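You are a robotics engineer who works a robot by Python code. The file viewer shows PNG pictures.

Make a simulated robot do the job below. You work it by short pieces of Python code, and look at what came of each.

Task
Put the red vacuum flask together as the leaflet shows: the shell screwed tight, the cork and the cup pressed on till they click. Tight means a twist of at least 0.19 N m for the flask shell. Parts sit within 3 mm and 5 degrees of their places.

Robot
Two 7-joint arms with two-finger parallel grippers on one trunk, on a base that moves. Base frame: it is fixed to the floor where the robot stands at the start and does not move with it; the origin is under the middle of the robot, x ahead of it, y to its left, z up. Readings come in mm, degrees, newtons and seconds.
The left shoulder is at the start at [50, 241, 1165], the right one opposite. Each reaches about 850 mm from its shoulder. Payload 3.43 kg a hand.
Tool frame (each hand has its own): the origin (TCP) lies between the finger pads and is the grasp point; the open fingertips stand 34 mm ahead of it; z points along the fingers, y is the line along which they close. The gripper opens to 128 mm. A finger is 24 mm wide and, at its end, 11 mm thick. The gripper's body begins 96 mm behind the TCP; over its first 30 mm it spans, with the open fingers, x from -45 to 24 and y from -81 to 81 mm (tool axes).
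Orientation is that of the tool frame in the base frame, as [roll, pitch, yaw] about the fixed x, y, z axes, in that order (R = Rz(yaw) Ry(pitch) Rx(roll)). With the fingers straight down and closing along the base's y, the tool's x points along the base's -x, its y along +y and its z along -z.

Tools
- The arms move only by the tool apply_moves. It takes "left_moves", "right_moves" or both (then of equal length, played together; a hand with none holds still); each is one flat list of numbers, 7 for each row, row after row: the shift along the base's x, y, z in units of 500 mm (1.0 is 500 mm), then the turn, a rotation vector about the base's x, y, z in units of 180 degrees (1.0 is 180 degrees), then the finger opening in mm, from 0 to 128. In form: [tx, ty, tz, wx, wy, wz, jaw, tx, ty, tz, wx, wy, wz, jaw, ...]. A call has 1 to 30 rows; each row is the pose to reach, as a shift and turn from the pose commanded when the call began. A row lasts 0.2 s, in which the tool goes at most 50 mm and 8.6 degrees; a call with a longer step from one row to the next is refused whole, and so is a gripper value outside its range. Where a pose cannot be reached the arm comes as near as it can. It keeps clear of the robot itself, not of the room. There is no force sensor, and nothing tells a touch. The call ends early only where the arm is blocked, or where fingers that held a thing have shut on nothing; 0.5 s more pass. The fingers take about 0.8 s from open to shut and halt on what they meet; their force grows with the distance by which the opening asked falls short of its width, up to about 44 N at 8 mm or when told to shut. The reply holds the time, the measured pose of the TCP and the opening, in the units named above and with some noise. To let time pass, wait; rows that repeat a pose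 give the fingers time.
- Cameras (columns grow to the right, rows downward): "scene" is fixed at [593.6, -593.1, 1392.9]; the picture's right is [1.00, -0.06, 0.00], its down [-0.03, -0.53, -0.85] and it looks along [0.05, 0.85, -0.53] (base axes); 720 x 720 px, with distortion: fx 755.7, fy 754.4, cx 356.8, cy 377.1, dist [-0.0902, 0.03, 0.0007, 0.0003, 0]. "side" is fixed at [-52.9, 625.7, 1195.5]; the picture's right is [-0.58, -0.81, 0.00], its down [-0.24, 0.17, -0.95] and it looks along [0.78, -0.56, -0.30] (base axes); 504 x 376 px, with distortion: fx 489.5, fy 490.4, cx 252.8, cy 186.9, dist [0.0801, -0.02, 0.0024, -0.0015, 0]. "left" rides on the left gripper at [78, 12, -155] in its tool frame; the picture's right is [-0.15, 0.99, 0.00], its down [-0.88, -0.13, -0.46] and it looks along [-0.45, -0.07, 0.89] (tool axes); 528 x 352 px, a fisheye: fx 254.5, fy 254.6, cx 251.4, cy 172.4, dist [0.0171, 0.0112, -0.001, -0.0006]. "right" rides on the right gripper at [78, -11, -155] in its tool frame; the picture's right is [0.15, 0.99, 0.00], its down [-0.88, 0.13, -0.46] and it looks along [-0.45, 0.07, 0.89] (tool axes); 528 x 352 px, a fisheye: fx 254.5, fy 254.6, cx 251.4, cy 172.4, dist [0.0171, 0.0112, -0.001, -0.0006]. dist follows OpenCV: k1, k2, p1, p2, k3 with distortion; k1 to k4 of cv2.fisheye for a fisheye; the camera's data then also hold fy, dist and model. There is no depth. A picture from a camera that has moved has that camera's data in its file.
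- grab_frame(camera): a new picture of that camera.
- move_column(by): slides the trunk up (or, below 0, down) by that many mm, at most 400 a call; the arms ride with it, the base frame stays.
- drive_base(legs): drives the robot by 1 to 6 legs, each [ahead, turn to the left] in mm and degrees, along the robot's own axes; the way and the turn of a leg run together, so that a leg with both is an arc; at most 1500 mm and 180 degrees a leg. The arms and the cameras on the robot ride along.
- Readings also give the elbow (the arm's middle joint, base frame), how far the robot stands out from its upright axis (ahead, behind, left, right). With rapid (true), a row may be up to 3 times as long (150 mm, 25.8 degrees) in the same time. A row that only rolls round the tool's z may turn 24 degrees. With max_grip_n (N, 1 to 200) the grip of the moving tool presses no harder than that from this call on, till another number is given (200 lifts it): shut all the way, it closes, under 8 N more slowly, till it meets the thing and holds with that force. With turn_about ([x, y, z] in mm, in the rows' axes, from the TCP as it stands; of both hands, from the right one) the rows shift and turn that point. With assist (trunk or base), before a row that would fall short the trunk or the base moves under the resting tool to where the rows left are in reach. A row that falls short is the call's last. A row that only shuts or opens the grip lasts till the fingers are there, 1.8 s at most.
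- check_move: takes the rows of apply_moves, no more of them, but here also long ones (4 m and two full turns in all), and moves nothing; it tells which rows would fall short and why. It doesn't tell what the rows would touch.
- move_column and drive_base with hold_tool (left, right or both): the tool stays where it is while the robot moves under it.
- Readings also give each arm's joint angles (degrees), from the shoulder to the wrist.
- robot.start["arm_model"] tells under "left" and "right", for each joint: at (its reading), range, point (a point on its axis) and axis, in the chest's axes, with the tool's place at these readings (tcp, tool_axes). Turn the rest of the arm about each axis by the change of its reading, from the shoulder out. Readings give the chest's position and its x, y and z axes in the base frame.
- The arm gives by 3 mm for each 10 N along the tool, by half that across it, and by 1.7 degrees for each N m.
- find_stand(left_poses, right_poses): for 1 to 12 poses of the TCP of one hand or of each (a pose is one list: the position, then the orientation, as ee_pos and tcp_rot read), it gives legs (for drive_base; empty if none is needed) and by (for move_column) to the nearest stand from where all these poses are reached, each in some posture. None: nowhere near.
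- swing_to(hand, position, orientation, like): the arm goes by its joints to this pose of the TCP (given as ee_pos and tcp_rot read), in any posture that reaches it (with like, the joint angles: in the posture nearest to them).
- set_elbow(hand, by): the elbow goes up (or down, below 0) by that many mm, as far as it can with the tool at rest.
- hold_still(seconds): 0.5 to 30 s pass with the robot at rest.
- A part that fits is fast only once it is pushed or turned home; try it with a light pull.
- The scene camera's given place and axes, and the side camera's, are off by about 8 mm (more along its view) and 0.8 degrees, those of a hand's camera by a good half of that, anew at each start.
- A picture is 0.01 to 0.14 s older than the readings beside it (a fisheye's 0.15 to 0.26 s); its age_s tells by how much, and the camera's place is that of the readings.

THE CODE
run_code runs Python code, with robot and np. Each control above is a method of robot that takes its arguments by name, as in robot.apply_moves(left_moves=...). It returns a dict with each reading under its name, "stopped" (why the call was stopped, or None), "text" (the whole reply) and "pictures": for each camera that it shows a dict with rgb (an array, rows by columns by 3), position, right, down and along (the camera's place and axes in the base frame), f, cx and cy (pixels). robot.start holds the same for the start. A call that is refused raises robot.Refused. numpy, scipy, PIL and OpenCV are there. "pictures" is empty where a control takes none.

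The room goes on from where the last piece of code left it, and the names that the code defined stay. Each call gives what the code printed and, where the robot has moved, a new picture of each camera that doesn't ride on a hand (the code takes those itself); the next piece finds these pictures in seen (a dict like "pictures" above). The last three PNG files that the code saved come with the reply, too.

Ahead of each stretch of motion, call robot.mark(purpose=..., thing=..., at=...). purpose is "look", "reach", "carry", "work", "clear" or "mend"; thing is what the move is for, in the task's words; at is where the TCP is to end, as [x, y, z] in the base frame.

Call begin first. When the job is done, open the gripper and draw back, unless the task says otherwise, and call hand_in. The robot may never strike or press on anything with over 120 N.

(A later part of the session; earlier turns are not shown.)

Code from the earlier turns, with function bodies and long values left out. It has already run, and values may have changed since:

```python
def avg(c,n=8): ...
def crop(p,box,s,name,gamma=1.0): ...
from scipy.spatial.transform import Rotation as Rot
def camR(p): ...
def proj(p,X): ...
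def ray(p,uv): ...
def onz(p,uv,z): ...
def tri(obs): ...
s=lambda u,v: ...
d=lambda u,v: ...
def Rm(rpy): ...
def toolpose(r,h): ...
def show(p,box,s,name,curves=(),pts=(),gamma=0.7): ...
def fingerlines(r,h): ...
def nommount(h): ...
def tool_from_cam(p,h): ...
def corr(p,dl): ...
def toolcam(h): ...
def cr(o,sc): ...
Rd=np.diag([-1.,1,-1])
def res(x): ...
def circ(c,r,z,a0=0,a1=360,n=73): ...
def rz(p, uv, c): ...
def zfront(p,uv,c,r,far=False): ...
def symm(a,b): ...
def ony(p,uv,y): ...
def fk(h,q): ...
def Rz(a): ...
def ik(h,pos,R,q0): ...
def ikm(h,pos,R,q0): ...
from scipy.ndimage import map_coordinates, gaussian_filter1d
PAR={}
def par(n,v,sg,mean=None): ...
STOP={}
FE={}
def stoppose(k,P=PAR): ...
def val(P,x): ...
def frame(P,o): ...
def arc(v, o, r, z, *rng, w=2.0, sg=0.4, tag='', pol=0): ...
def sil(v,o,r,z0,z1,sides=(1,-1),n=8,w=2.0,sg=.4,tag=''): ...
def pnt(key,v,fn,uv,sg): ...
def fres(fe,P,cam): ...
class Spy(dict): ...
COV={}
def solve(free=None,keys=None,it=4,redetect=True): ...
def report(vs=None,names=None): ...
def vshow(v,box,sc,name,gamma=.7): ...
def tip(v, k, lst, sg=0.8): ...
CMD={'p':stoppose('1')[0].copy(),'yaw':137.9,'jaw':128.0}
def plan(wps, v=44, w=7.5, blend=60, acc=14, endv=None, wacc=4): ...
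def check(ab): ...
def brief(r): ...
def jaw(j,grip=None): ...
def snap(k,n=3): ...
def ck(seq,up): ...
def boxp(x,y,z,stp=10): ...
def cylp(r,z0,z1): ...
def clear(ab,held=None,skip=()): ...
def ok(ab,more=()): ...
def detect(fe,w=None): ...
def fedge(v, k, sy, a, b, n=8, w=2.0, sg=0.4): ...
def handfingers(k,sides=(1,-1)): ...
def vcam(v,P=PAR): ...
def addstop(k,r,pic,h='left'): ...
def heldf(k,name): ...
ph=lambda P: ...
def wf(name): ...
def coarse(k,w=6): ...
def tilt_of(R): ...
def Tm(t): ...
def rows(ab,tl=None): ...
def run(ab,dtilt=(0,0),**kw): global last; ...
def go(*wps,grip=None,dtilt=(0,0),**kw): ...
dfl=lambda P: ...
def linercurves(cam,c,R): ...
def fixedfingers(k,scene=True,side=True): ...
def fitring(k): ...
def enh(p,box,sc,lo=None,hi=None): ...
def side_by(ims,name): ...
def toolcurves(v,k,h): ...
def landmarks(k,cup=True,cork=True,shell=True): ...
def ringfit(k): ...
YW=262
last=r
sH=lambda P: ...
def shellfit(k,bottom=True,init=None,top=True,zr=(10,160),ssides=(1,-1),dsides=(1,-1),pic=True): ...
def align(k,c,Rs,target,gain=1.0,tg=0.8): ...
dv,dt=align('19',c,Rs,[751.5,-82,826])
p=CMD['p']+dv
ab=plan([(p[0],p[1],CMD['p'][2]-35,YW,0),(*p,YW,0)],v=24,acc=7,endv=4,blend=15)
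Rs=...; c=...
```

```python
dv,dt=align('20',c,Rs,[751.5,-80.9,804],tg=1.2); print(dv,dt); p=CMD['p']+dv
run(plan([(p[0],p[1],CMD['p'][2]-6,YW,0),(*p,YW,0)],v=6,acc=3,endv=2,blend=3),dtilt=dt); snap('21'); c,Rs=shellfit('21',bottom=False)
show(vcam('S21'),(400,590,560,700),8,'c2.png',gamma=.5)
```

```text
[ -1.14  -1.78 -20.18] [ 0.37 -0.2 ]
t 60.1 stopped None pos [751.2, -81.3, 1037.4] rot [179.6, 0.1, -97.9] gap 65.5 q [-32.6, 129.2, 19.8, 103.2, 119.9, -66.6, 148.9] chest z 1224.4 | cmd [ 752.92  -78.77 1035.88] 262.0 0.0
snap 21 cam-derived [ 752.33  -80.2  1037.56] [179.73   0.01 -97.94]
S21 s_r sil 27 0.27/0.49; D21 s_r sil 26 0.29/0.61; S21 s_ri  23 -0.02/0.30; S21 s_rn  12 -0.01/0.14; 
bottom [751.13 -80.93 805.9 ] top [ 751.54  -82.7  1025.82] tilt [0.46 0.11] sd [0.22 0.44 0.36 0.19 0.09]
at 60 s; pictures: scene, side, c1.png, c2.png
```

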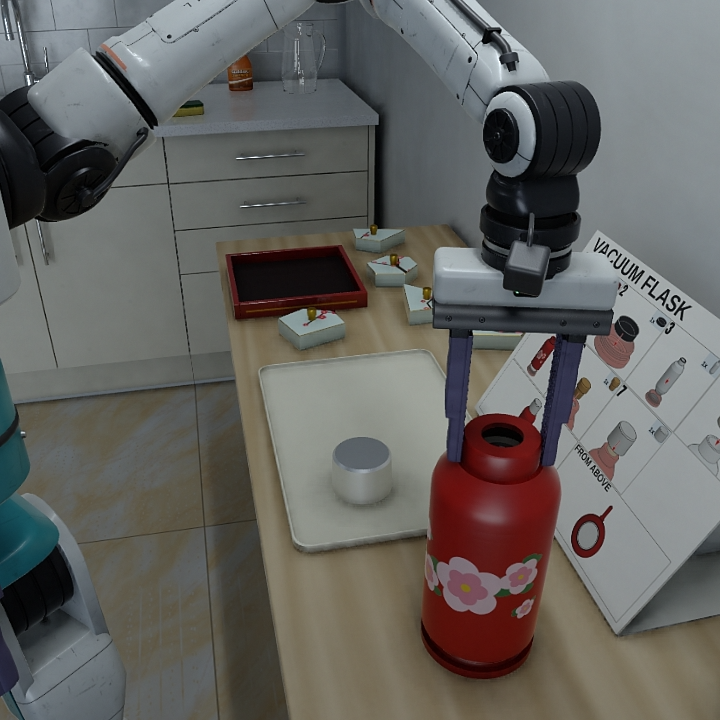

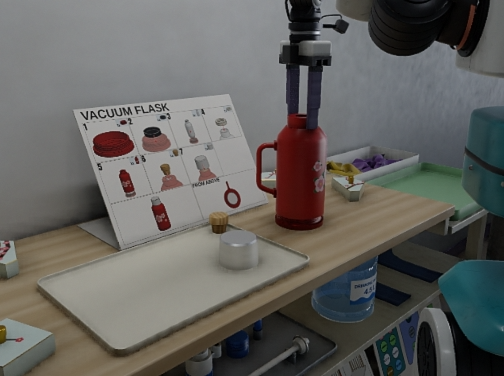

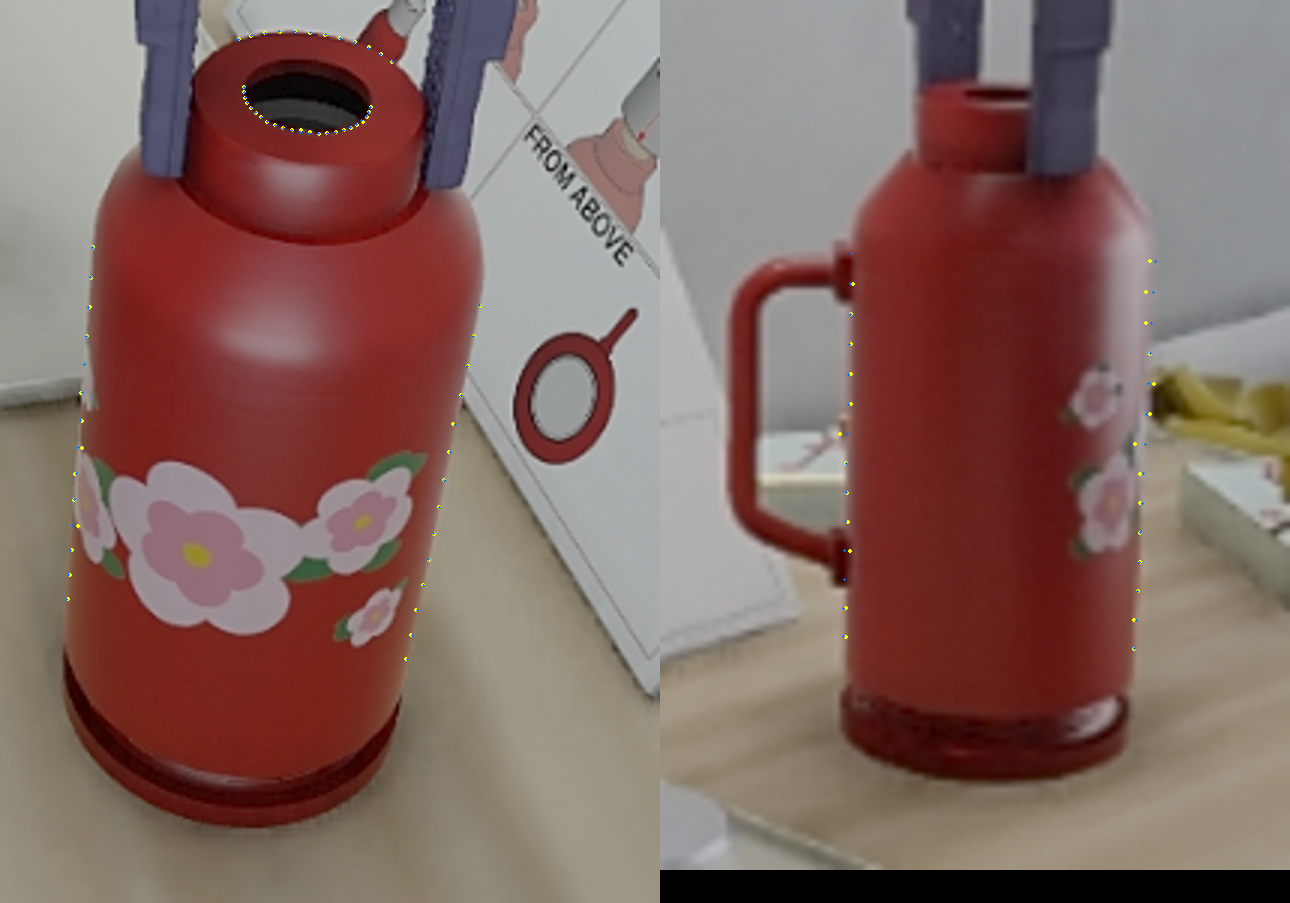

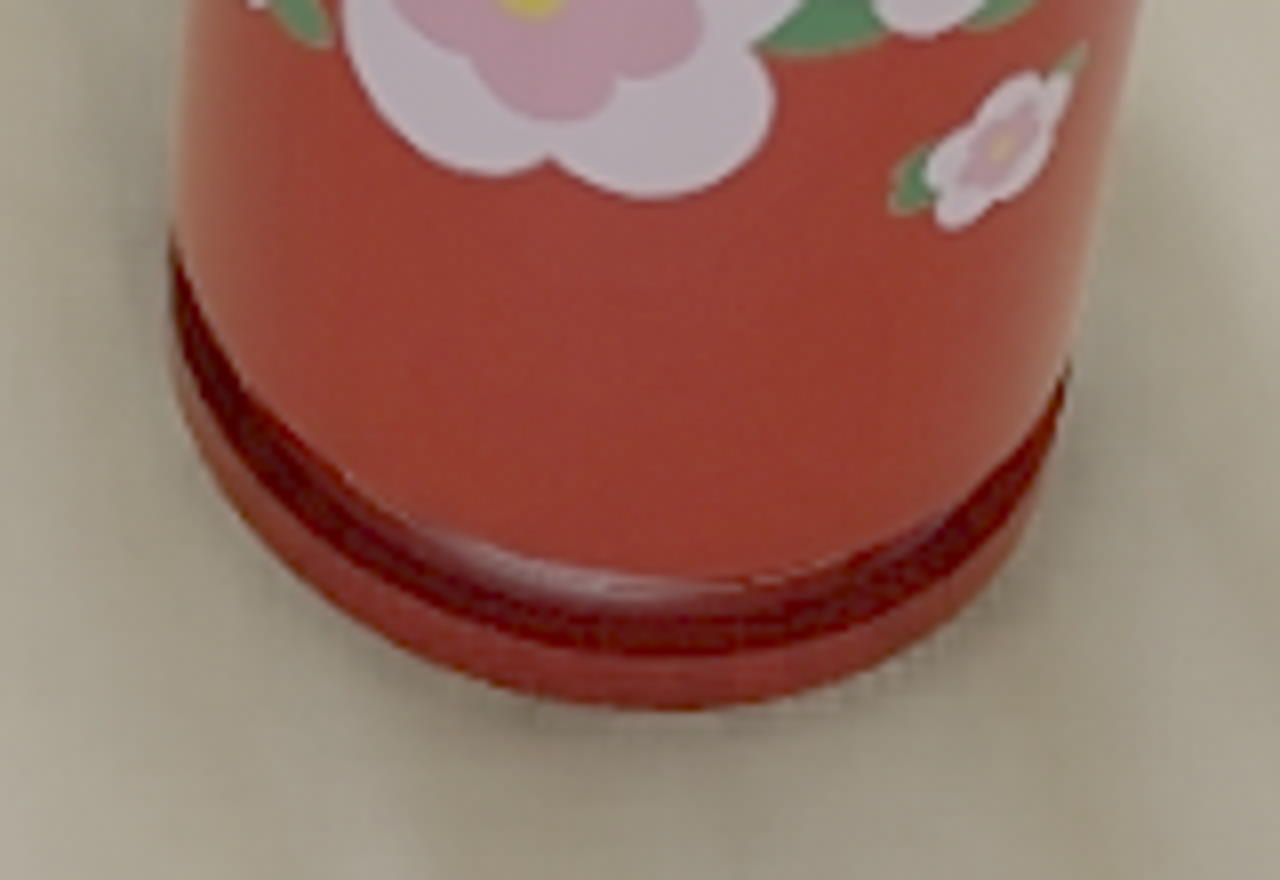

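```python
def gapfit(k):
    # base place, flange top and shell rim from the scene camera
    par('bs'+k,PAR['base'],5); par('zr'+k,PAR['sh'+k][2],2)
    arc('S'+k,'bs'+k,'b_rf','zt',(-70,70),w=3); arc('D'+k,'bs'+k,'b_rf','zt',(-70,70))
    ks=[q for q in FE if q[1]=='bs'+k]; solve(['bs'+k],ks,it=6); print('base now',PAR['bs'+k])
print('flange top',zfront(vcam('S21'),cr((400,590),8)(660,655),PAR['base'],55.8),'rim',zfront(vcam('S21'),cr((400,590),8)(680,578),PAR['base'],55.8))
go((*(CMD['p']-[0,0,7]),YW,0),acc=3,endv=2); snap('22'); c,Rs=shellfit('22',bottom=False,pic=False); gapfit('22')
show(vcam('S22'),(400,590,560,700),6,'c2.png',gamma=.5); show(vcam('L22'),(170,90,330,220),6,'c1.png',gamma=.5)
```

```text
flange top 790.9 rim 805.0
t 61.3 stopped None pos [750.6, -80.9, 1031.4] rot [-180.0, 0.0, -97.9] gap 65.5 q [-33.0, 129.1, 19.4, 103.7, 119.2, -65.5, 149.4] chest z 1224.5 | cmd [ 752.92  -78.77 1028.88] 262.0 0.0
snap 22 cam-derived [ 751.8   -80.7  1032.44] [-179.96    0.02  -97.95]
S22 s_r sil 27 0.26/0.47; D22 s_r sil 26 0.33/0.56; S22 s_ri  23 0.05/0.33; S22 s_rn  12 -0.11/0.43; 
bottom [751.56 -80.48 800.33] top [ 751.09  -82.8  1020.25] tilt [ 0.6  -0.12] sd [0.22 0.43 0.37 0.19 0.09]
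base now [751.42 -81.17]
at 61 s; pictures: scene, side, c2.png, c1.png
```

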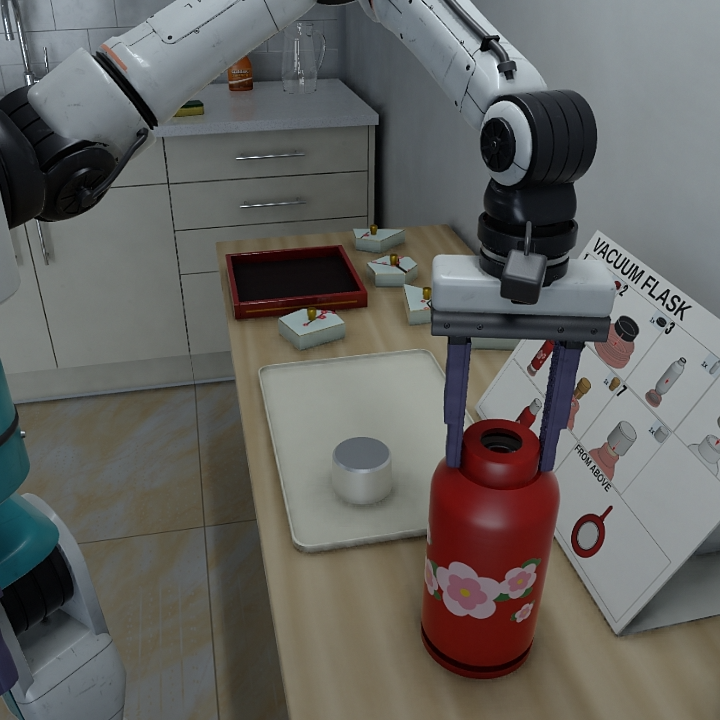

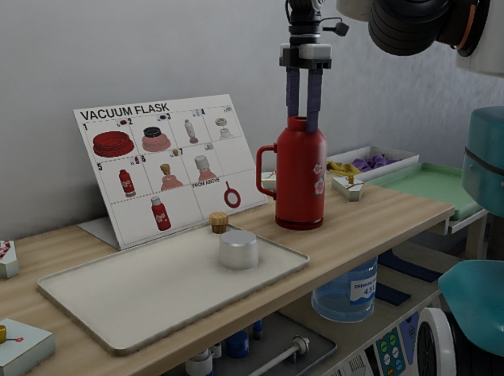

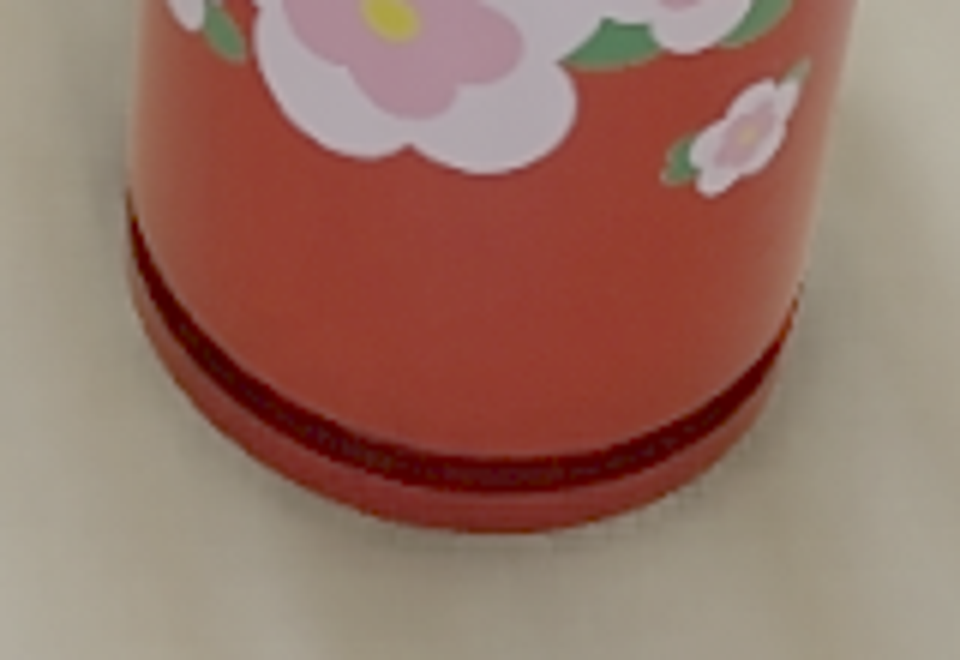

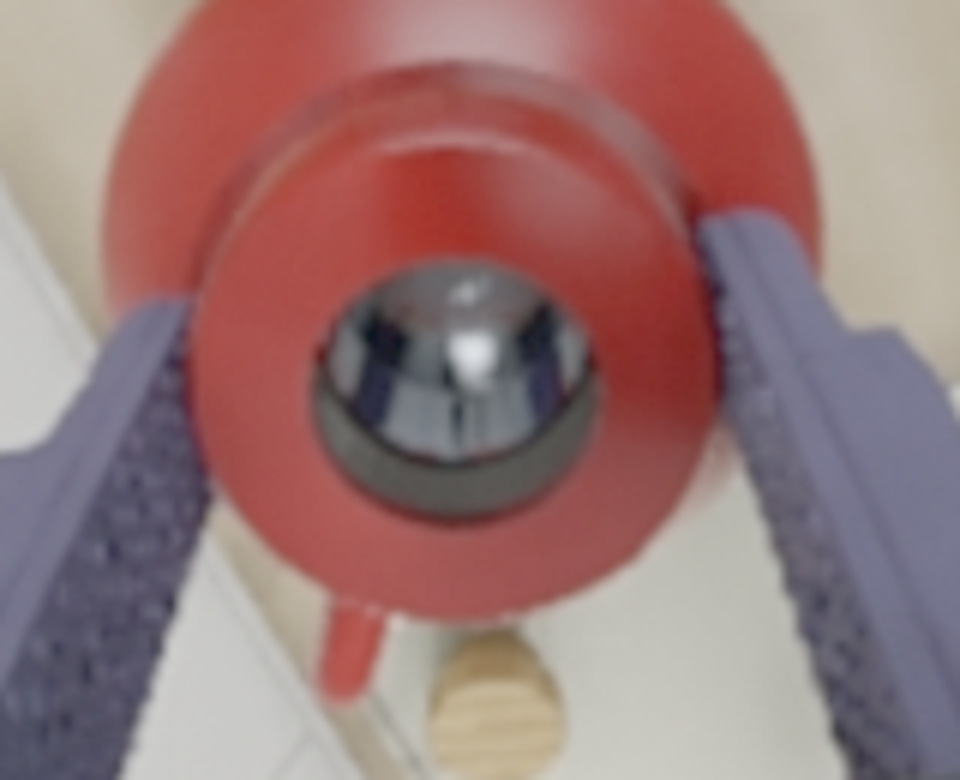

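```python
def shell_in_tool(k):
    n='hs'+k; par(n,[1,0,11.5,0,0],[3,1,1.5,.5,1]); hf=heldf(k,n); arc('L'+k,hf,'s_ri',0,(-90,90),w=3); arc('L'+k,hf,'s_rn',0,(135,225),w=3)
    solve([n],[q for q in FE if q[0]=='L'+k and q[1]=='held'],it=6); print('shell top in tool',PAR[n]); return PAR[n][:3]
def screw(deg,dz,e,pre=0.0,w=8.3):
    n=int(np.ceil(abs(deg)/w))+1; u=np.r_[.5,np.ones(n-2),.5].cumsum()/(n-1); y=CMD['yaw']-deg*u
    E=lambda yy:Rz(yy-180)@Rd@[e[0],e[1],0]
    return np.array([[*(CMD['p']+E(CMD['yaw'])-E(yy)-[0,0,dz*uu+pre*min(1,(i+1)/2)]),yy,CMD['jaw']] for i,(yy,uu) in enumerate(zip(y,u))])
def lag(k):
    t,R,g=STOP[k]; y=Rot.from_matrix(R).as_euler('xyz',degrees=True)[2]; print('reading-cmd',t-CMD['p'],'yaw lag %.2f'%((y-CMD['yaw']+180)%360-180))
e=shell_in_tool('22'); lag('22')
robot.mark(purpose="work",thing="screw the red flask shell tight",at=[751,-81,1022])
ab=screw(130,1.5,e,pre=2.5)
if ok(ab):
    run(ab); snap('23'); lag('23'); c,Rs=shellfit('23',bottom=False,top=False,init=PAR['sh22']); gapfit('23'); shell_in_tool('23')
    show(vcam('S23'),(400,590,560,700),6,'c2.png',gamma=.5); show(vcam('L23'),(170,90,330,220),6,'c3.png',gamma=.5)
```

```text
shell top in tool [ 1.12  0.22 10.47  0.05 -0.49]
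reading-cmd [-1.72 -2.04  3.04] yaw lag 0.08
17 every row is in reach
t 65.0 stopped None pos [751.2, -84.8, 1031.7] rot [179.8, 0.0, 132.1] gap 65.5 q [-41.2, 121.1, 33.8, 103.4, 110.2, -74.1, 24.0] chest z 1224.4 | cmd [ 753.13  -80.83 1024.88] 132.0 0.0
snap 23 cam-derived [ 751.3   -84.06 1030.07] [179.84   0.08 132.09]
reading-cmd [-1.88 -3.6   6.01] yaw lag 0.09
S23 s_r sil 26 -0.38/0.57; D23 s_r sil 27 0.27/0.58; 
bottom [753.39 -83.54 800.37] top [ 750.98  -82.86 1020.28] tilt [-0.18 -0.63] sd [0.32 0.67 6.   0.38 0.17]
base now [752.12 -82.85]
shell top in tool [ 1.48  0.36 10.02 -0.04 -0.71]
at 65 s; pictures: scene, side, c1.png, c2.png, c3.png
```

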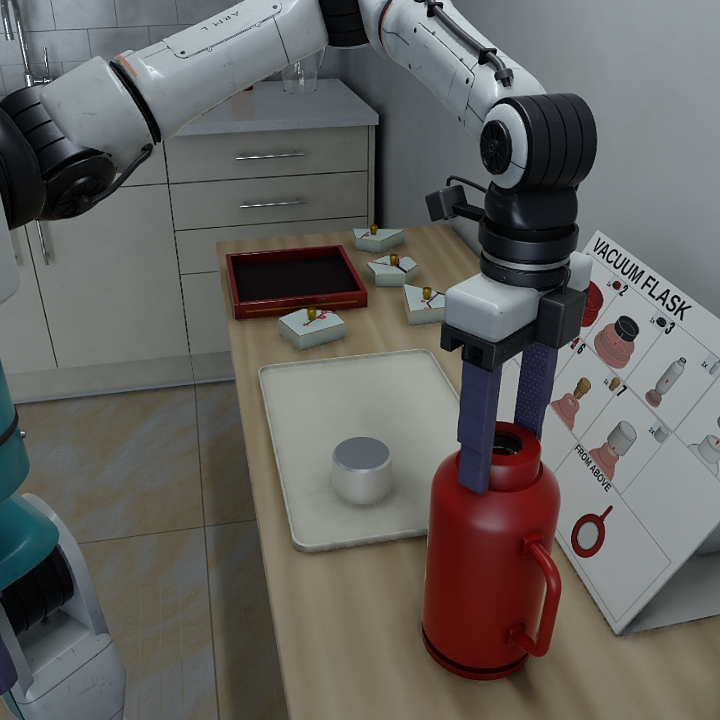

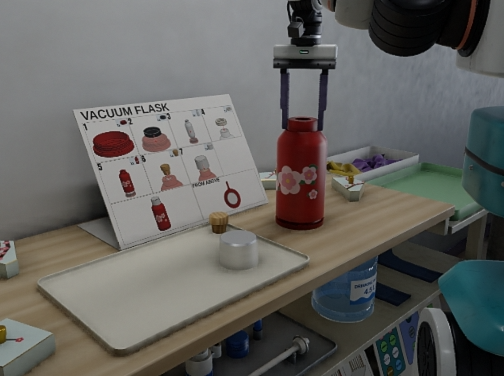

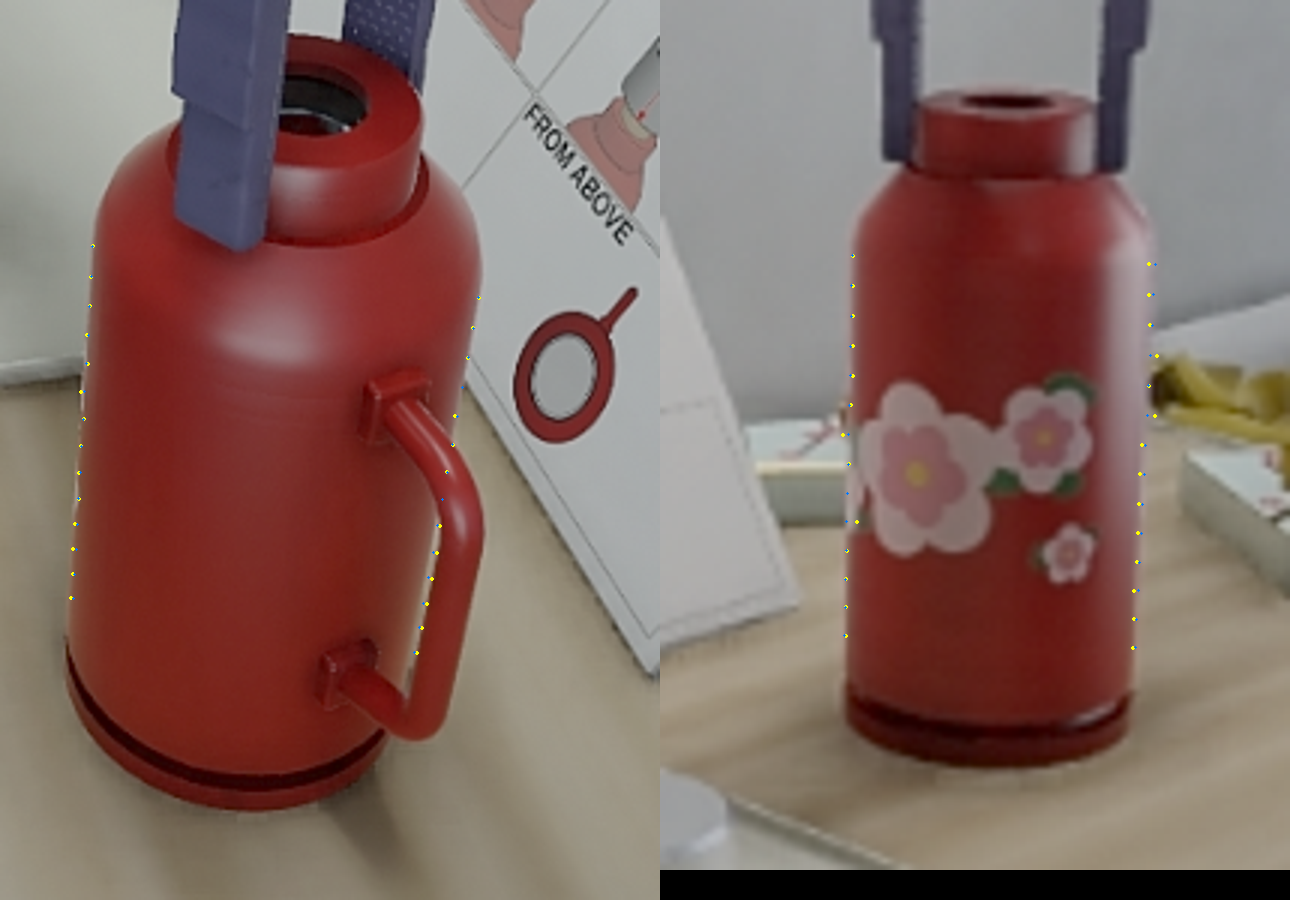

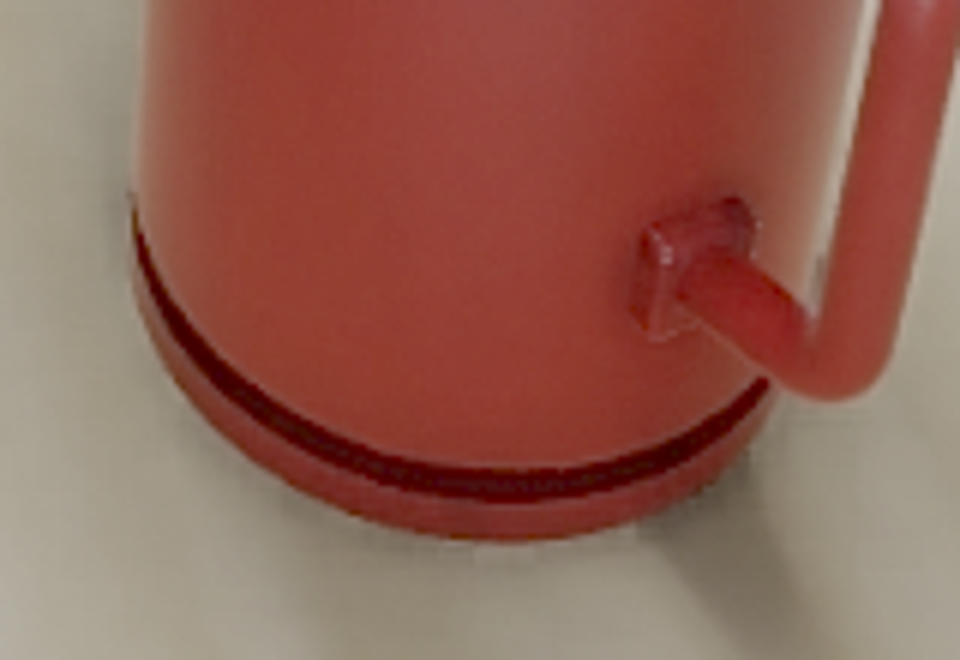

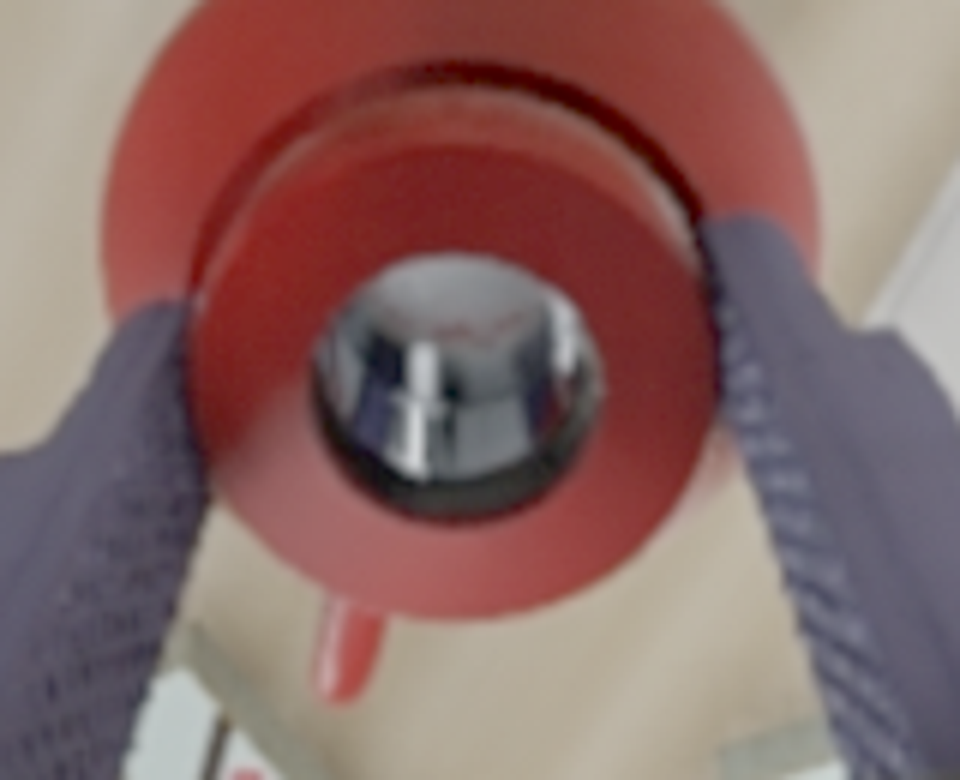

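```python
def gapfit(k,rng=(-60,25),z0=None):
    prev=[n for n in PAR if n.startswith('bs') and n!='bs'+k]; par('bs'+k,PAR[prev[-1]] if prev else PAR['base'],5)
    for w in(5,2):
        arc('S'+k,'bs'+k,'b_rf','zt',(-75,70),w=w); arc('D'+k,'bs'+k,'b_rf','zt',(-70,70),w=w)
        solve(['bs'+k],[q for q in FE if q[1]=='bs'+k],it=6)
    out=[]
    for v,rg in(('S',rng),('D',(-40,30))):
        cam=vcam(v+k); c=PAR['bs'+k]; a0=np.degrees(np.arctan2(*(cam['position'][:2]-c)[::-1])); zs=np.arange(783,808,.1); img=cam['rgb'].astype(float).sum(2)
        pr=np.array([map_coordinates(img,proj(cam,circ(c,55.8,z,a0+rg[0],a0+rg[1],60))[:,::-1].T,order=1).mean() for z in zs]); g=gaussian_filter1d(pr,5,order=1)
        out.append((v,round(zs[g.argmin()],1),round(zs[g.argmax()],1),round(zs[g.argmax()]-zs[g.argmin()],1),round(pr.min()/pr[-1],2)))
    print(k,'base',PAR['bs'+k],[tuple(map(str,o)) for o in out])
gapfit('22'); gapfit('23')
```

```text
22 base [751.44 -81.25] [('S', '790.4', '799.6', '9.2', '0.22'), ('D', '792.1', '799.6', '7.5', '0.28')]
23 base [752.2  -82.81] [('S', '790.3', '798.3', '8.0', '0.19'), ('D', '791.4', '797.4', '6.0', '0.24')]
at 65 s; pictures: none, as the robot has not moved
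```

```python
e=np.array([1.3,.1,0])
ab=screw(180,1.8,e)
if ok(ab):
    run(ab); snap('24'); lag('24'); gapfit('24',(-30,60)); shell_in_tool('24'); print(last['text'])
    show(vcam('S24'),(400,590,560,700),6,'c2.png',gamma=.5); show(vcam('L24'),(170,90,330,220),6,'c3.png',gamma=.5)
```

```text
23 every row is in reach
t 70.0 stopped None pos [749.5, -82.7, 1029.1] rot [179.9, -0.2, -47.9] gap 65.5 q [-50.2, 115.4, 47.1, 103.9, 104.3, -80.4, -153.9] chest z 1224.6 | cmd [ 751.54  -78.76 1023.08] -48.0 0.0
snap 24 cam-derived [ 749.97  -81.2  1028.37] [179.82  -0.14 -47.94]
reading-cmd [-1.8  -3.19  5.66] yaw lag 0.08
24 base [751.44 -83.2 ] [('S', '790.5', '796.5', '6.0', '0.2'), ('D', '790.3', '796.0', '5.7', '0.24')]
shell top in tool [ 1.31  0.34  9.97 -0.03 -0.19]
time_s: 70.0
left_ee_pos: [749.5, -82.7, 1029.1]
left_tcp_rot: [179.9, -0.2, -47.9]
left_finger_gap: 65.5
left_joint angles: [-50.2, 115.4, 47.1, 103.9, 104.3, -80.4, -153.9]
left_elbow: [651.2, 197.1, 1306.7]
right_ee_pos: [419.3, -437.5, 1174.9]
right_tcp_rot: [180.0, -0.1, 137.9]
right_finger_gap: 127.9
right_joint angles: [108.6, 29.1, -80.0, 95.7, -71.2, 106.7, -109.2]
right_elbow: [160.4, -557.4, 1319.4]
left joints allow a turn about the tool's z of: [20.0, -340.0]
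trunk travel left (down, up): [-396.0, 5.0]
robot x, y, heading: [176.3, -68.1, -42.1]
stands out: [533.0, 280.0, 585.0, 439.0]
chest position: [178.9, -68.2, 1224.6]
chest axes: [[0.7421, -0.6702, 0.0001], [0.6702, 0.7421, 0.0005], [-0.0004, -0.0003, 1.0]]
at 70 s; pictures: scene, side, c2.png, c3.png
```

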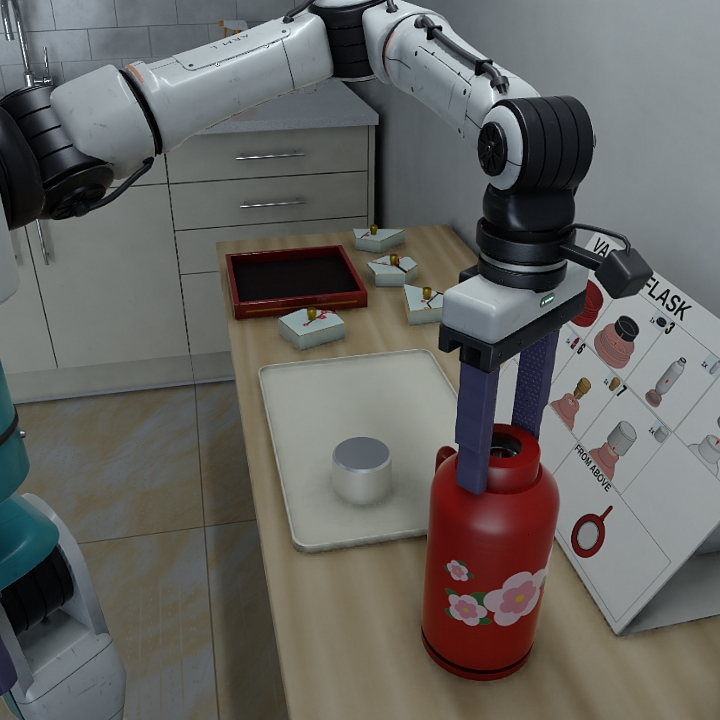

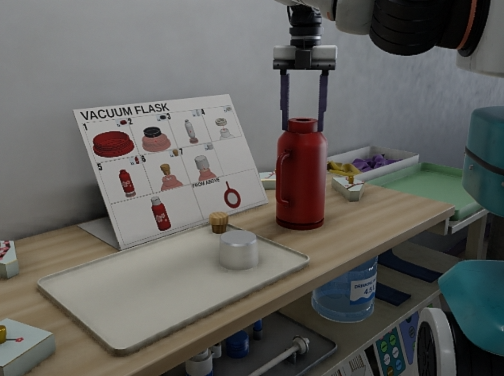

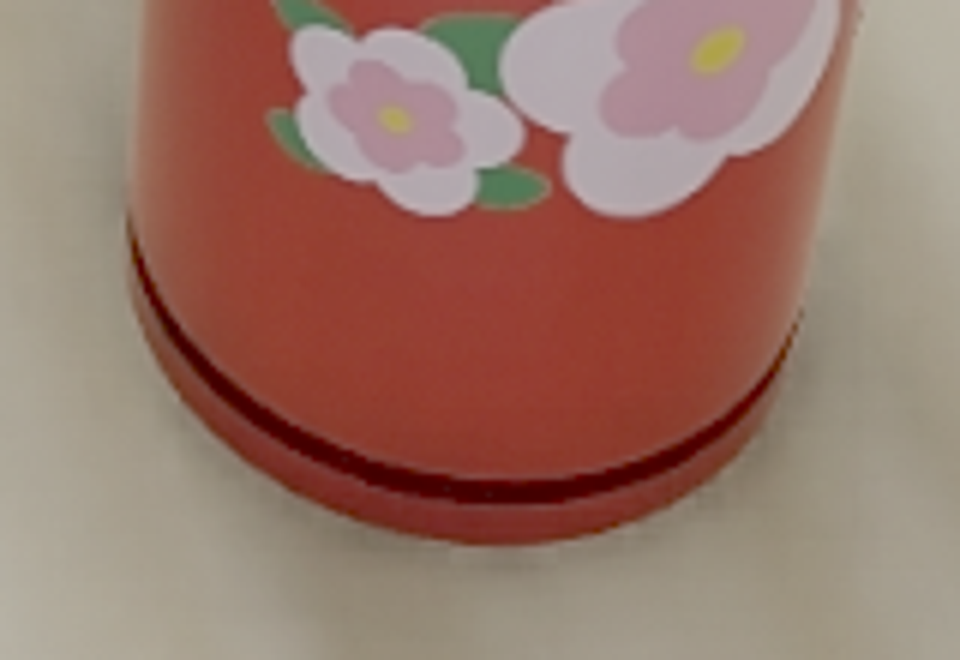

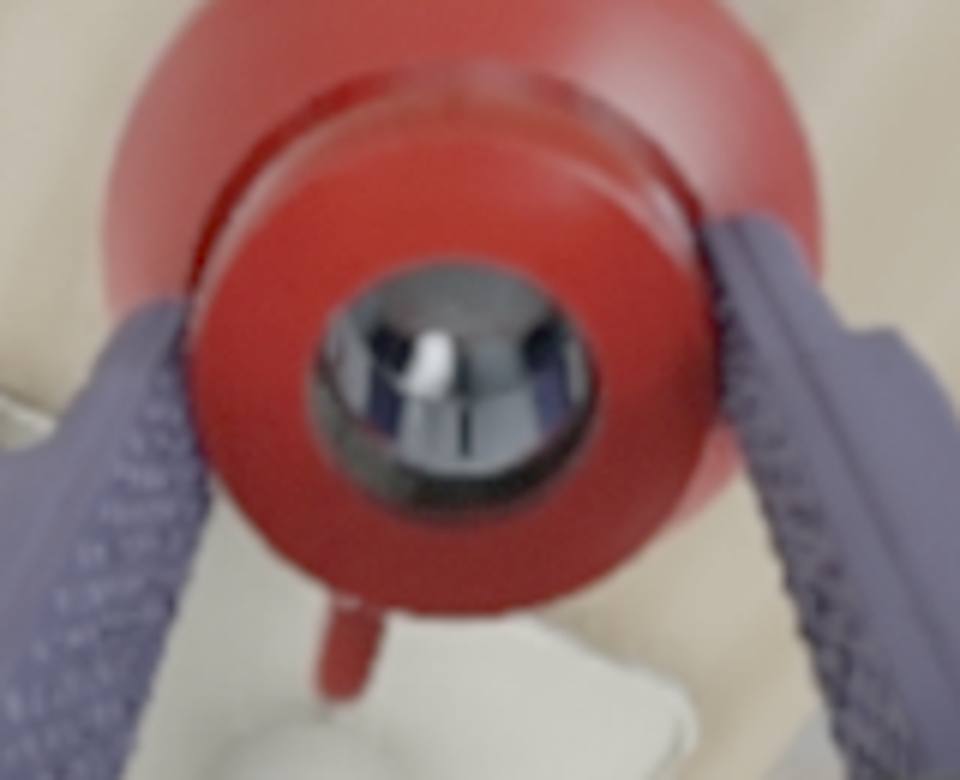

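```python
def rewind(e,ynew,up1,up2=2.5):
    p=CMD['p']+[0,0,up1]; y=CMD['yaw']; p2=p+Rz(y-180)@Rd@[e[0],e[1],0]+[0,0,up2]
    n=int(np.ceil((ynew-y)/22))+1; u=np.r_[.5,np.ones(n-2),.5].cumsum()/(n-1)
    return np.array([[*p,y,0],[*p,y,84],[*p2,y+3,84]]+[[*p2,y+3+(ynew-y-3)*uu,84] for uu in u])
ab=rewind(e,268,5.0)
if ok(ab):
    run(ab); snap('25'); lag('25'); gapfit('25',(-30,60)); e=shell_in_tool('25')
    show(vcam('L25'),(150,70,350,240),5,'c3.png',gamma=.5)
```

```text
19 every row is in reach
t 74.6 stopped None pos [751.6, -82.4, 1032.2] rot [-179.9, 0.2, -91.9] gap 83.8 q [-33.0, 129.8, 19.2, 103.6, 119.7, -65.3, 155.4] chest z 1224.8 | cmd [ 752.34  -79.8  1030.58] 268.0 84.0
snap 25 cam-derived [ 751.26  -81.56 1032.49] [-179.99    0.21  -91.92]
reading-cmd [-0.91 -2.18  1.77] yaw lag 0.09
25 base [751.39 -82.69] [('S', '790.3', '796.3', '6.0', '0.2'), ('D', '790.5', '796.2', '5.7', '0.25')]
shell top in tool [ 1.72  0.25 13.44  0.19  0.3 ]
at 75 s; pictures: scene, side, c3.png
```

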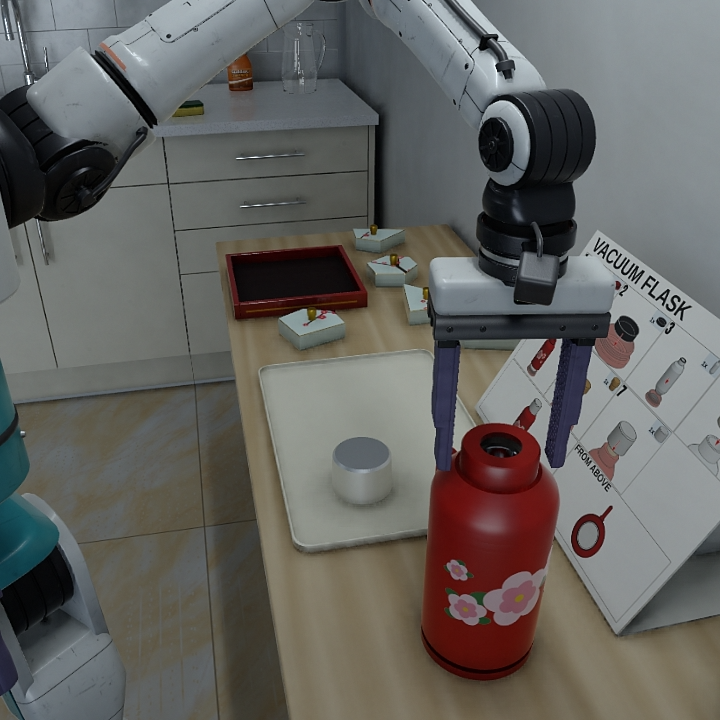

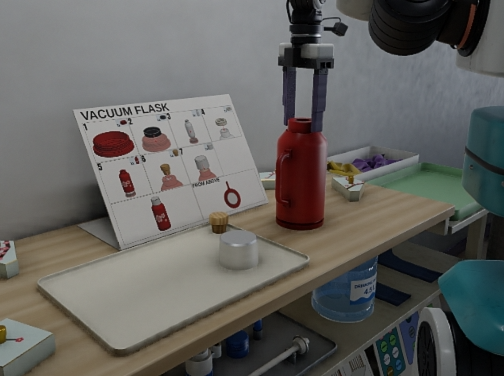

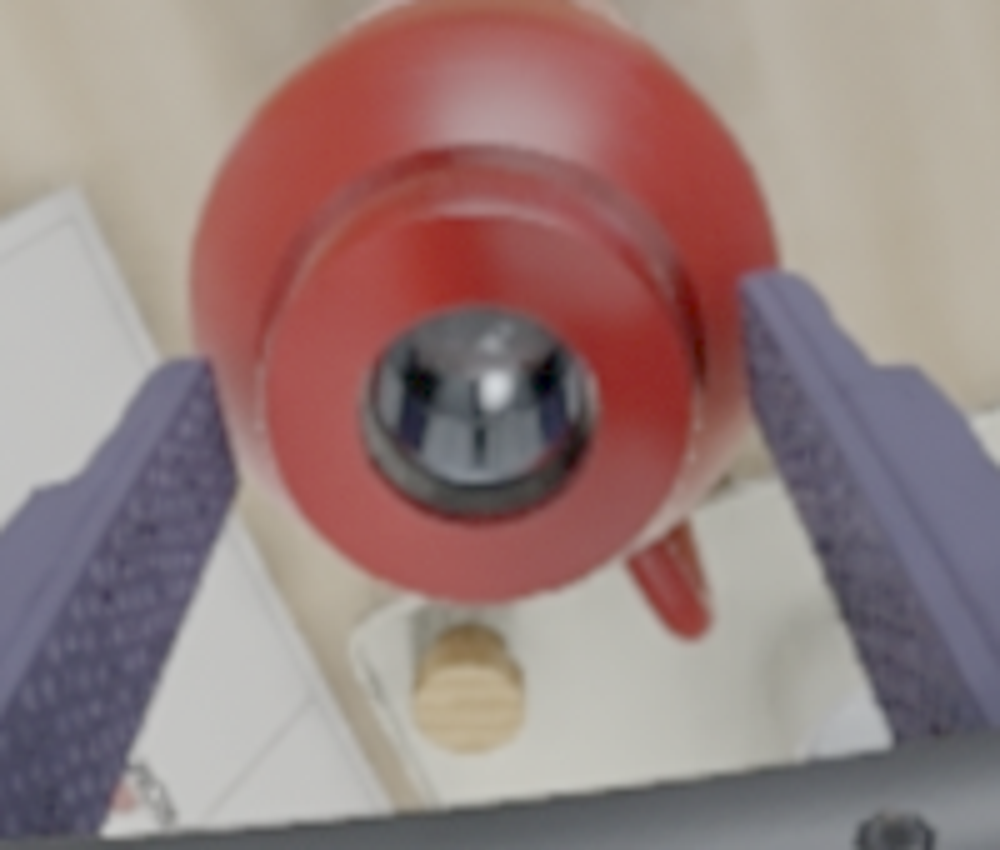

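```python
p=CMD['p']+Rz(CMD['yaw']-180)@Rd@[.6,0,1.5]
run([[*p,CMD['yaw'],74],[*p,CMD['yaw'],0]]); snap('26'); lag('26'); e=shell_in_tool('26'); e[1]=0.1
ab=screw(320,3.55,e,pre=4.5)
if ok(ab[::2]):
    run(ab); snap('27'); lag('27'); gapfit('27',(-30,60)); e=shell_in_tool('27')
    show(vcam('S27'),(400,590,560,700),6,'c2.png',gamma=.5); show(vcam('L27'),(150,70,350,240),5,'c3.png',gamma=.5)
```

```text
t 75.7 stopped None pos [750.6, -81.5, 1031.7] rot [180.0, 0.1, -91.8] gap 65.7 q [-33.3, 129.8, 19.2, 103.6, 119.5, -65.0, 155.5] chest z 1224.9 | cmd [ 752.31  -80.4  1029.08] 268.0 0.0
snap 26 cam-derived [ 750.72  -82.14 1030.76] [179.88   0.21 -91.85]
reading-cmd [-1.65 -1.42  2.15] yaw lag 0.17
shell top in tool [ 1.42  0.24 12.    0.1   0.03]
20 every row is in reach
t 82.2 stopped None pos [751.1, -85.6, 1027.8] rot [180.0, -0.1, 26.1] gap 65.7 q [-48.1, 117.2, 43.5, 103.6, 105.8, -78.5, -80.2] chest z 1225.3 | cmd [ 750.85  -82.34 1021.89] 25.95 0.0
t 84.5 stopped None pos [749.8, -83.3, 1026.8] rot [-179.9, -0.3, -52.1] gap 65.7 q [-51.0, 115.4, 47.6, 104.1, 103.7, -80.2, -157.5] chest z 1225.8 | cmd [ 751.37  -80.63 1021.03] -52.0 0.0
snap 27 cam-derived [ 749.03  -82.93 1026.68] [-179.82   -0.26  -51.98]
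reading-cmd [-1.96 -2.49  5.71] yaw lag -0.04
27 base [751.54 -84.17] [('S', '790.3', '793.1', '2.8', '0.34'), ('D', '789.5', '793.0', '3.5', '0.33')]
shell top in tool [ 1.53  0.37 11.75 -0.09 -0.09]
at 84 s; pictures: scene, side, c2.png, c3.png
```

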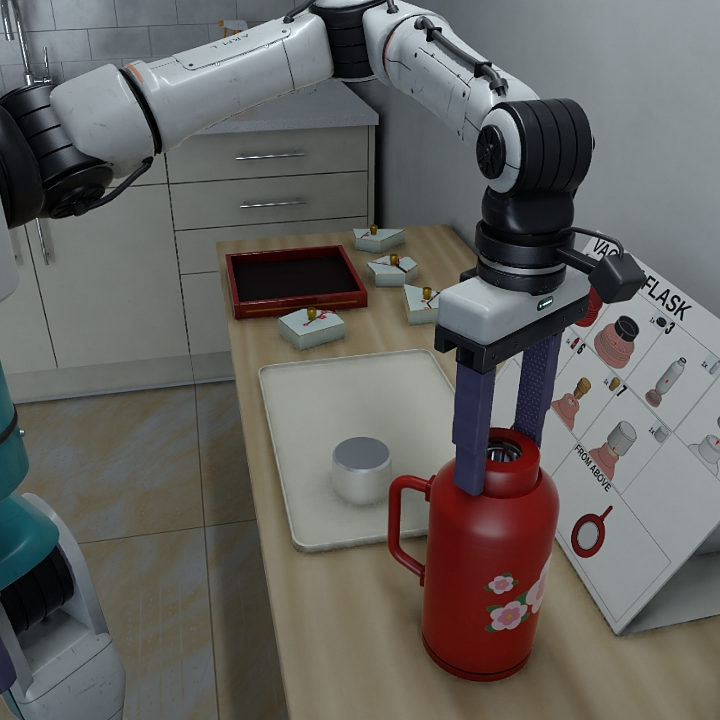

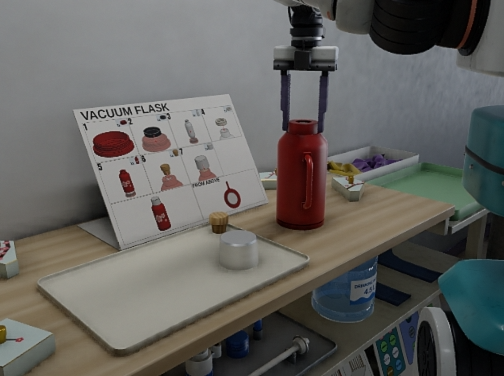

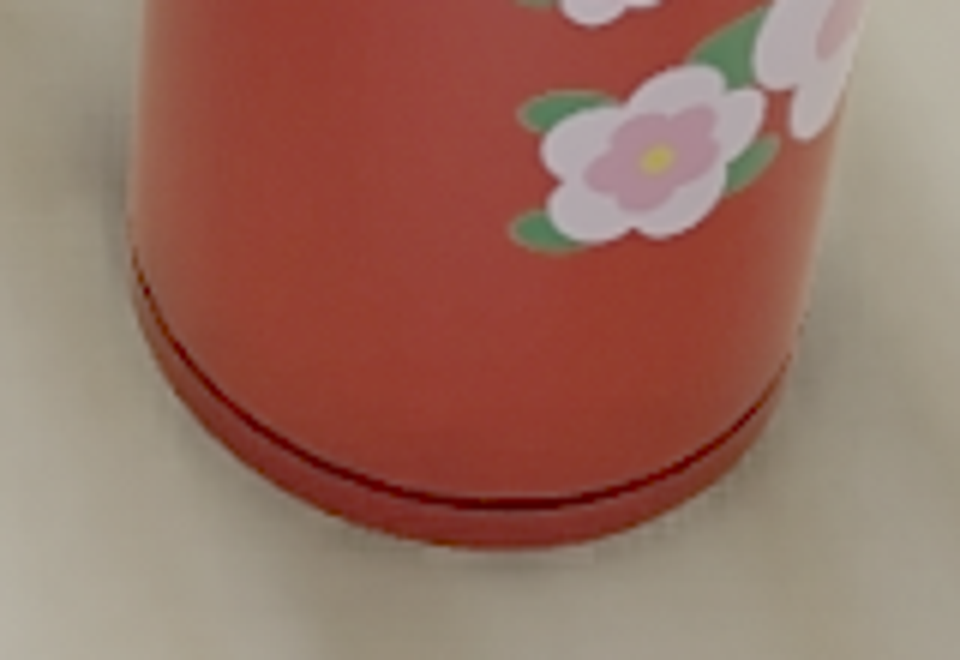

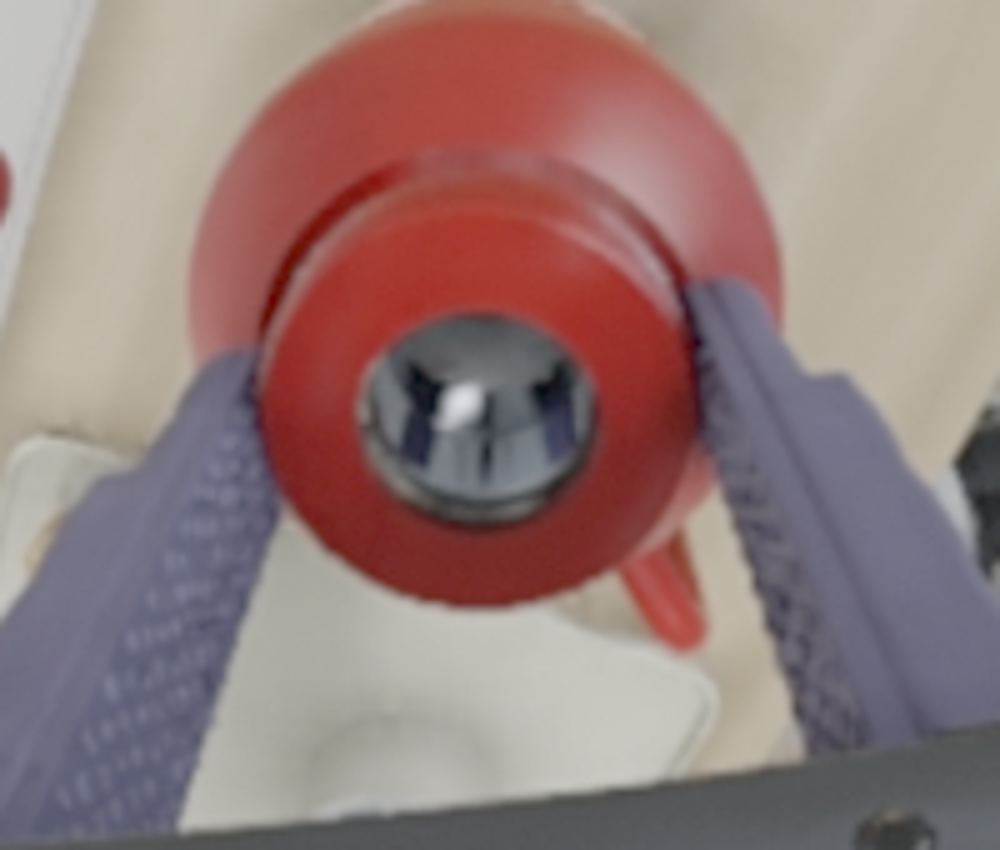

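```python
e[1]=.1
ab=rewind(e,268,5.0,up2=1.0)
if ok(ab):
    run(ab); snap('28'); lag('28'); e=shell_in_tool('28')
    assert np.hypot(e[0],e[1])<3 and 10.7<e[2]<15
    jaw(0); snap('29'); lag('29'); e=shell_in_tool('29'); e[1]=.1
    ab=screw(200,2.2,e,pre=5.5)
    if ok(ab):
        run(ab); snap('30'); lag('30'); gapfit('30',(-60,20)); e=shell_in_tool('30')
        show(vcam('S30'),(400,590,560,700),6,'c2.png',gamma=.5); show(vcam('L30'),(150,70,350,240),5,'c3.png',gamma=.5)
```

```text
19 every row is in reach
t 89.1 stopped None pos [749.5, -83.8, 1028.3] rot [-180.0, -0.2, -91.8] gap 83.7 q [-33.1, 130.0, 18.6, 104.2, 119.6, -64.0, 155.8] chest z 1224.7 | cmd [ 752.23  -81.89 1027.03] 268.0 84.0
snap 28 cam-derived [ 748.28  -82.74 1029.07] [-179.87   -0.19  -91.87]
reading-cmd [-3.34 -1.38  1.65] yaw lag 0.17
shell top in tool [ 0.96 -0.43 13.14  0.07  0.22]
t 90.0 stopped None pos [750.3, -81.7, 1027.1] rot [-179.8, -0.2, -92.1] gap 65.1 q [-33.2, 129.9, 18.7, 104.1, 119.6, -64.1, 155.4] chest z 1224.7 | cmd [ 752.23  -81.89 1027.03] 268.0 0.0
snap 29 cam-derived [ 748.94  -82.65 1029.04] [-179.92   -0.13  -92.16]
reading-cmd [-2.61 -0.28  1.04] yaw lag -0.13
shell top in tool [ 1.6  -0.49 12.6   0.    0.22]
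26 every row is in reach
t 95.6 stopped None pos [748.6, -88.2, 1027.0] rot [179.9, -0.1, 68.2] gap 65.1 q [-45.5, 119.3, 39.5, 103.6, 107.7, -76.2, -38.2] chest z 1224.1 | cmd [ 751.38  -84.94 1019.33] 68.0 0.0
snap 30 cam-derived [ 747.44  -87.7  1028.42] [179.87   0.03  68.11]
reading-cmd [-3.36 -3.01  8.38] yaw lag 0.15
30 base [749.37 -87.22] [('S', '789.9', '792.3', '2.4', '0.48'), ('D', '789.4', '792.4', '3.0', '0.39')]
shell top in tool [ 2.    0.35 11.95  0.02  0.16]
at 96 s; pictures: scene, side, c2.png, c3.png
```

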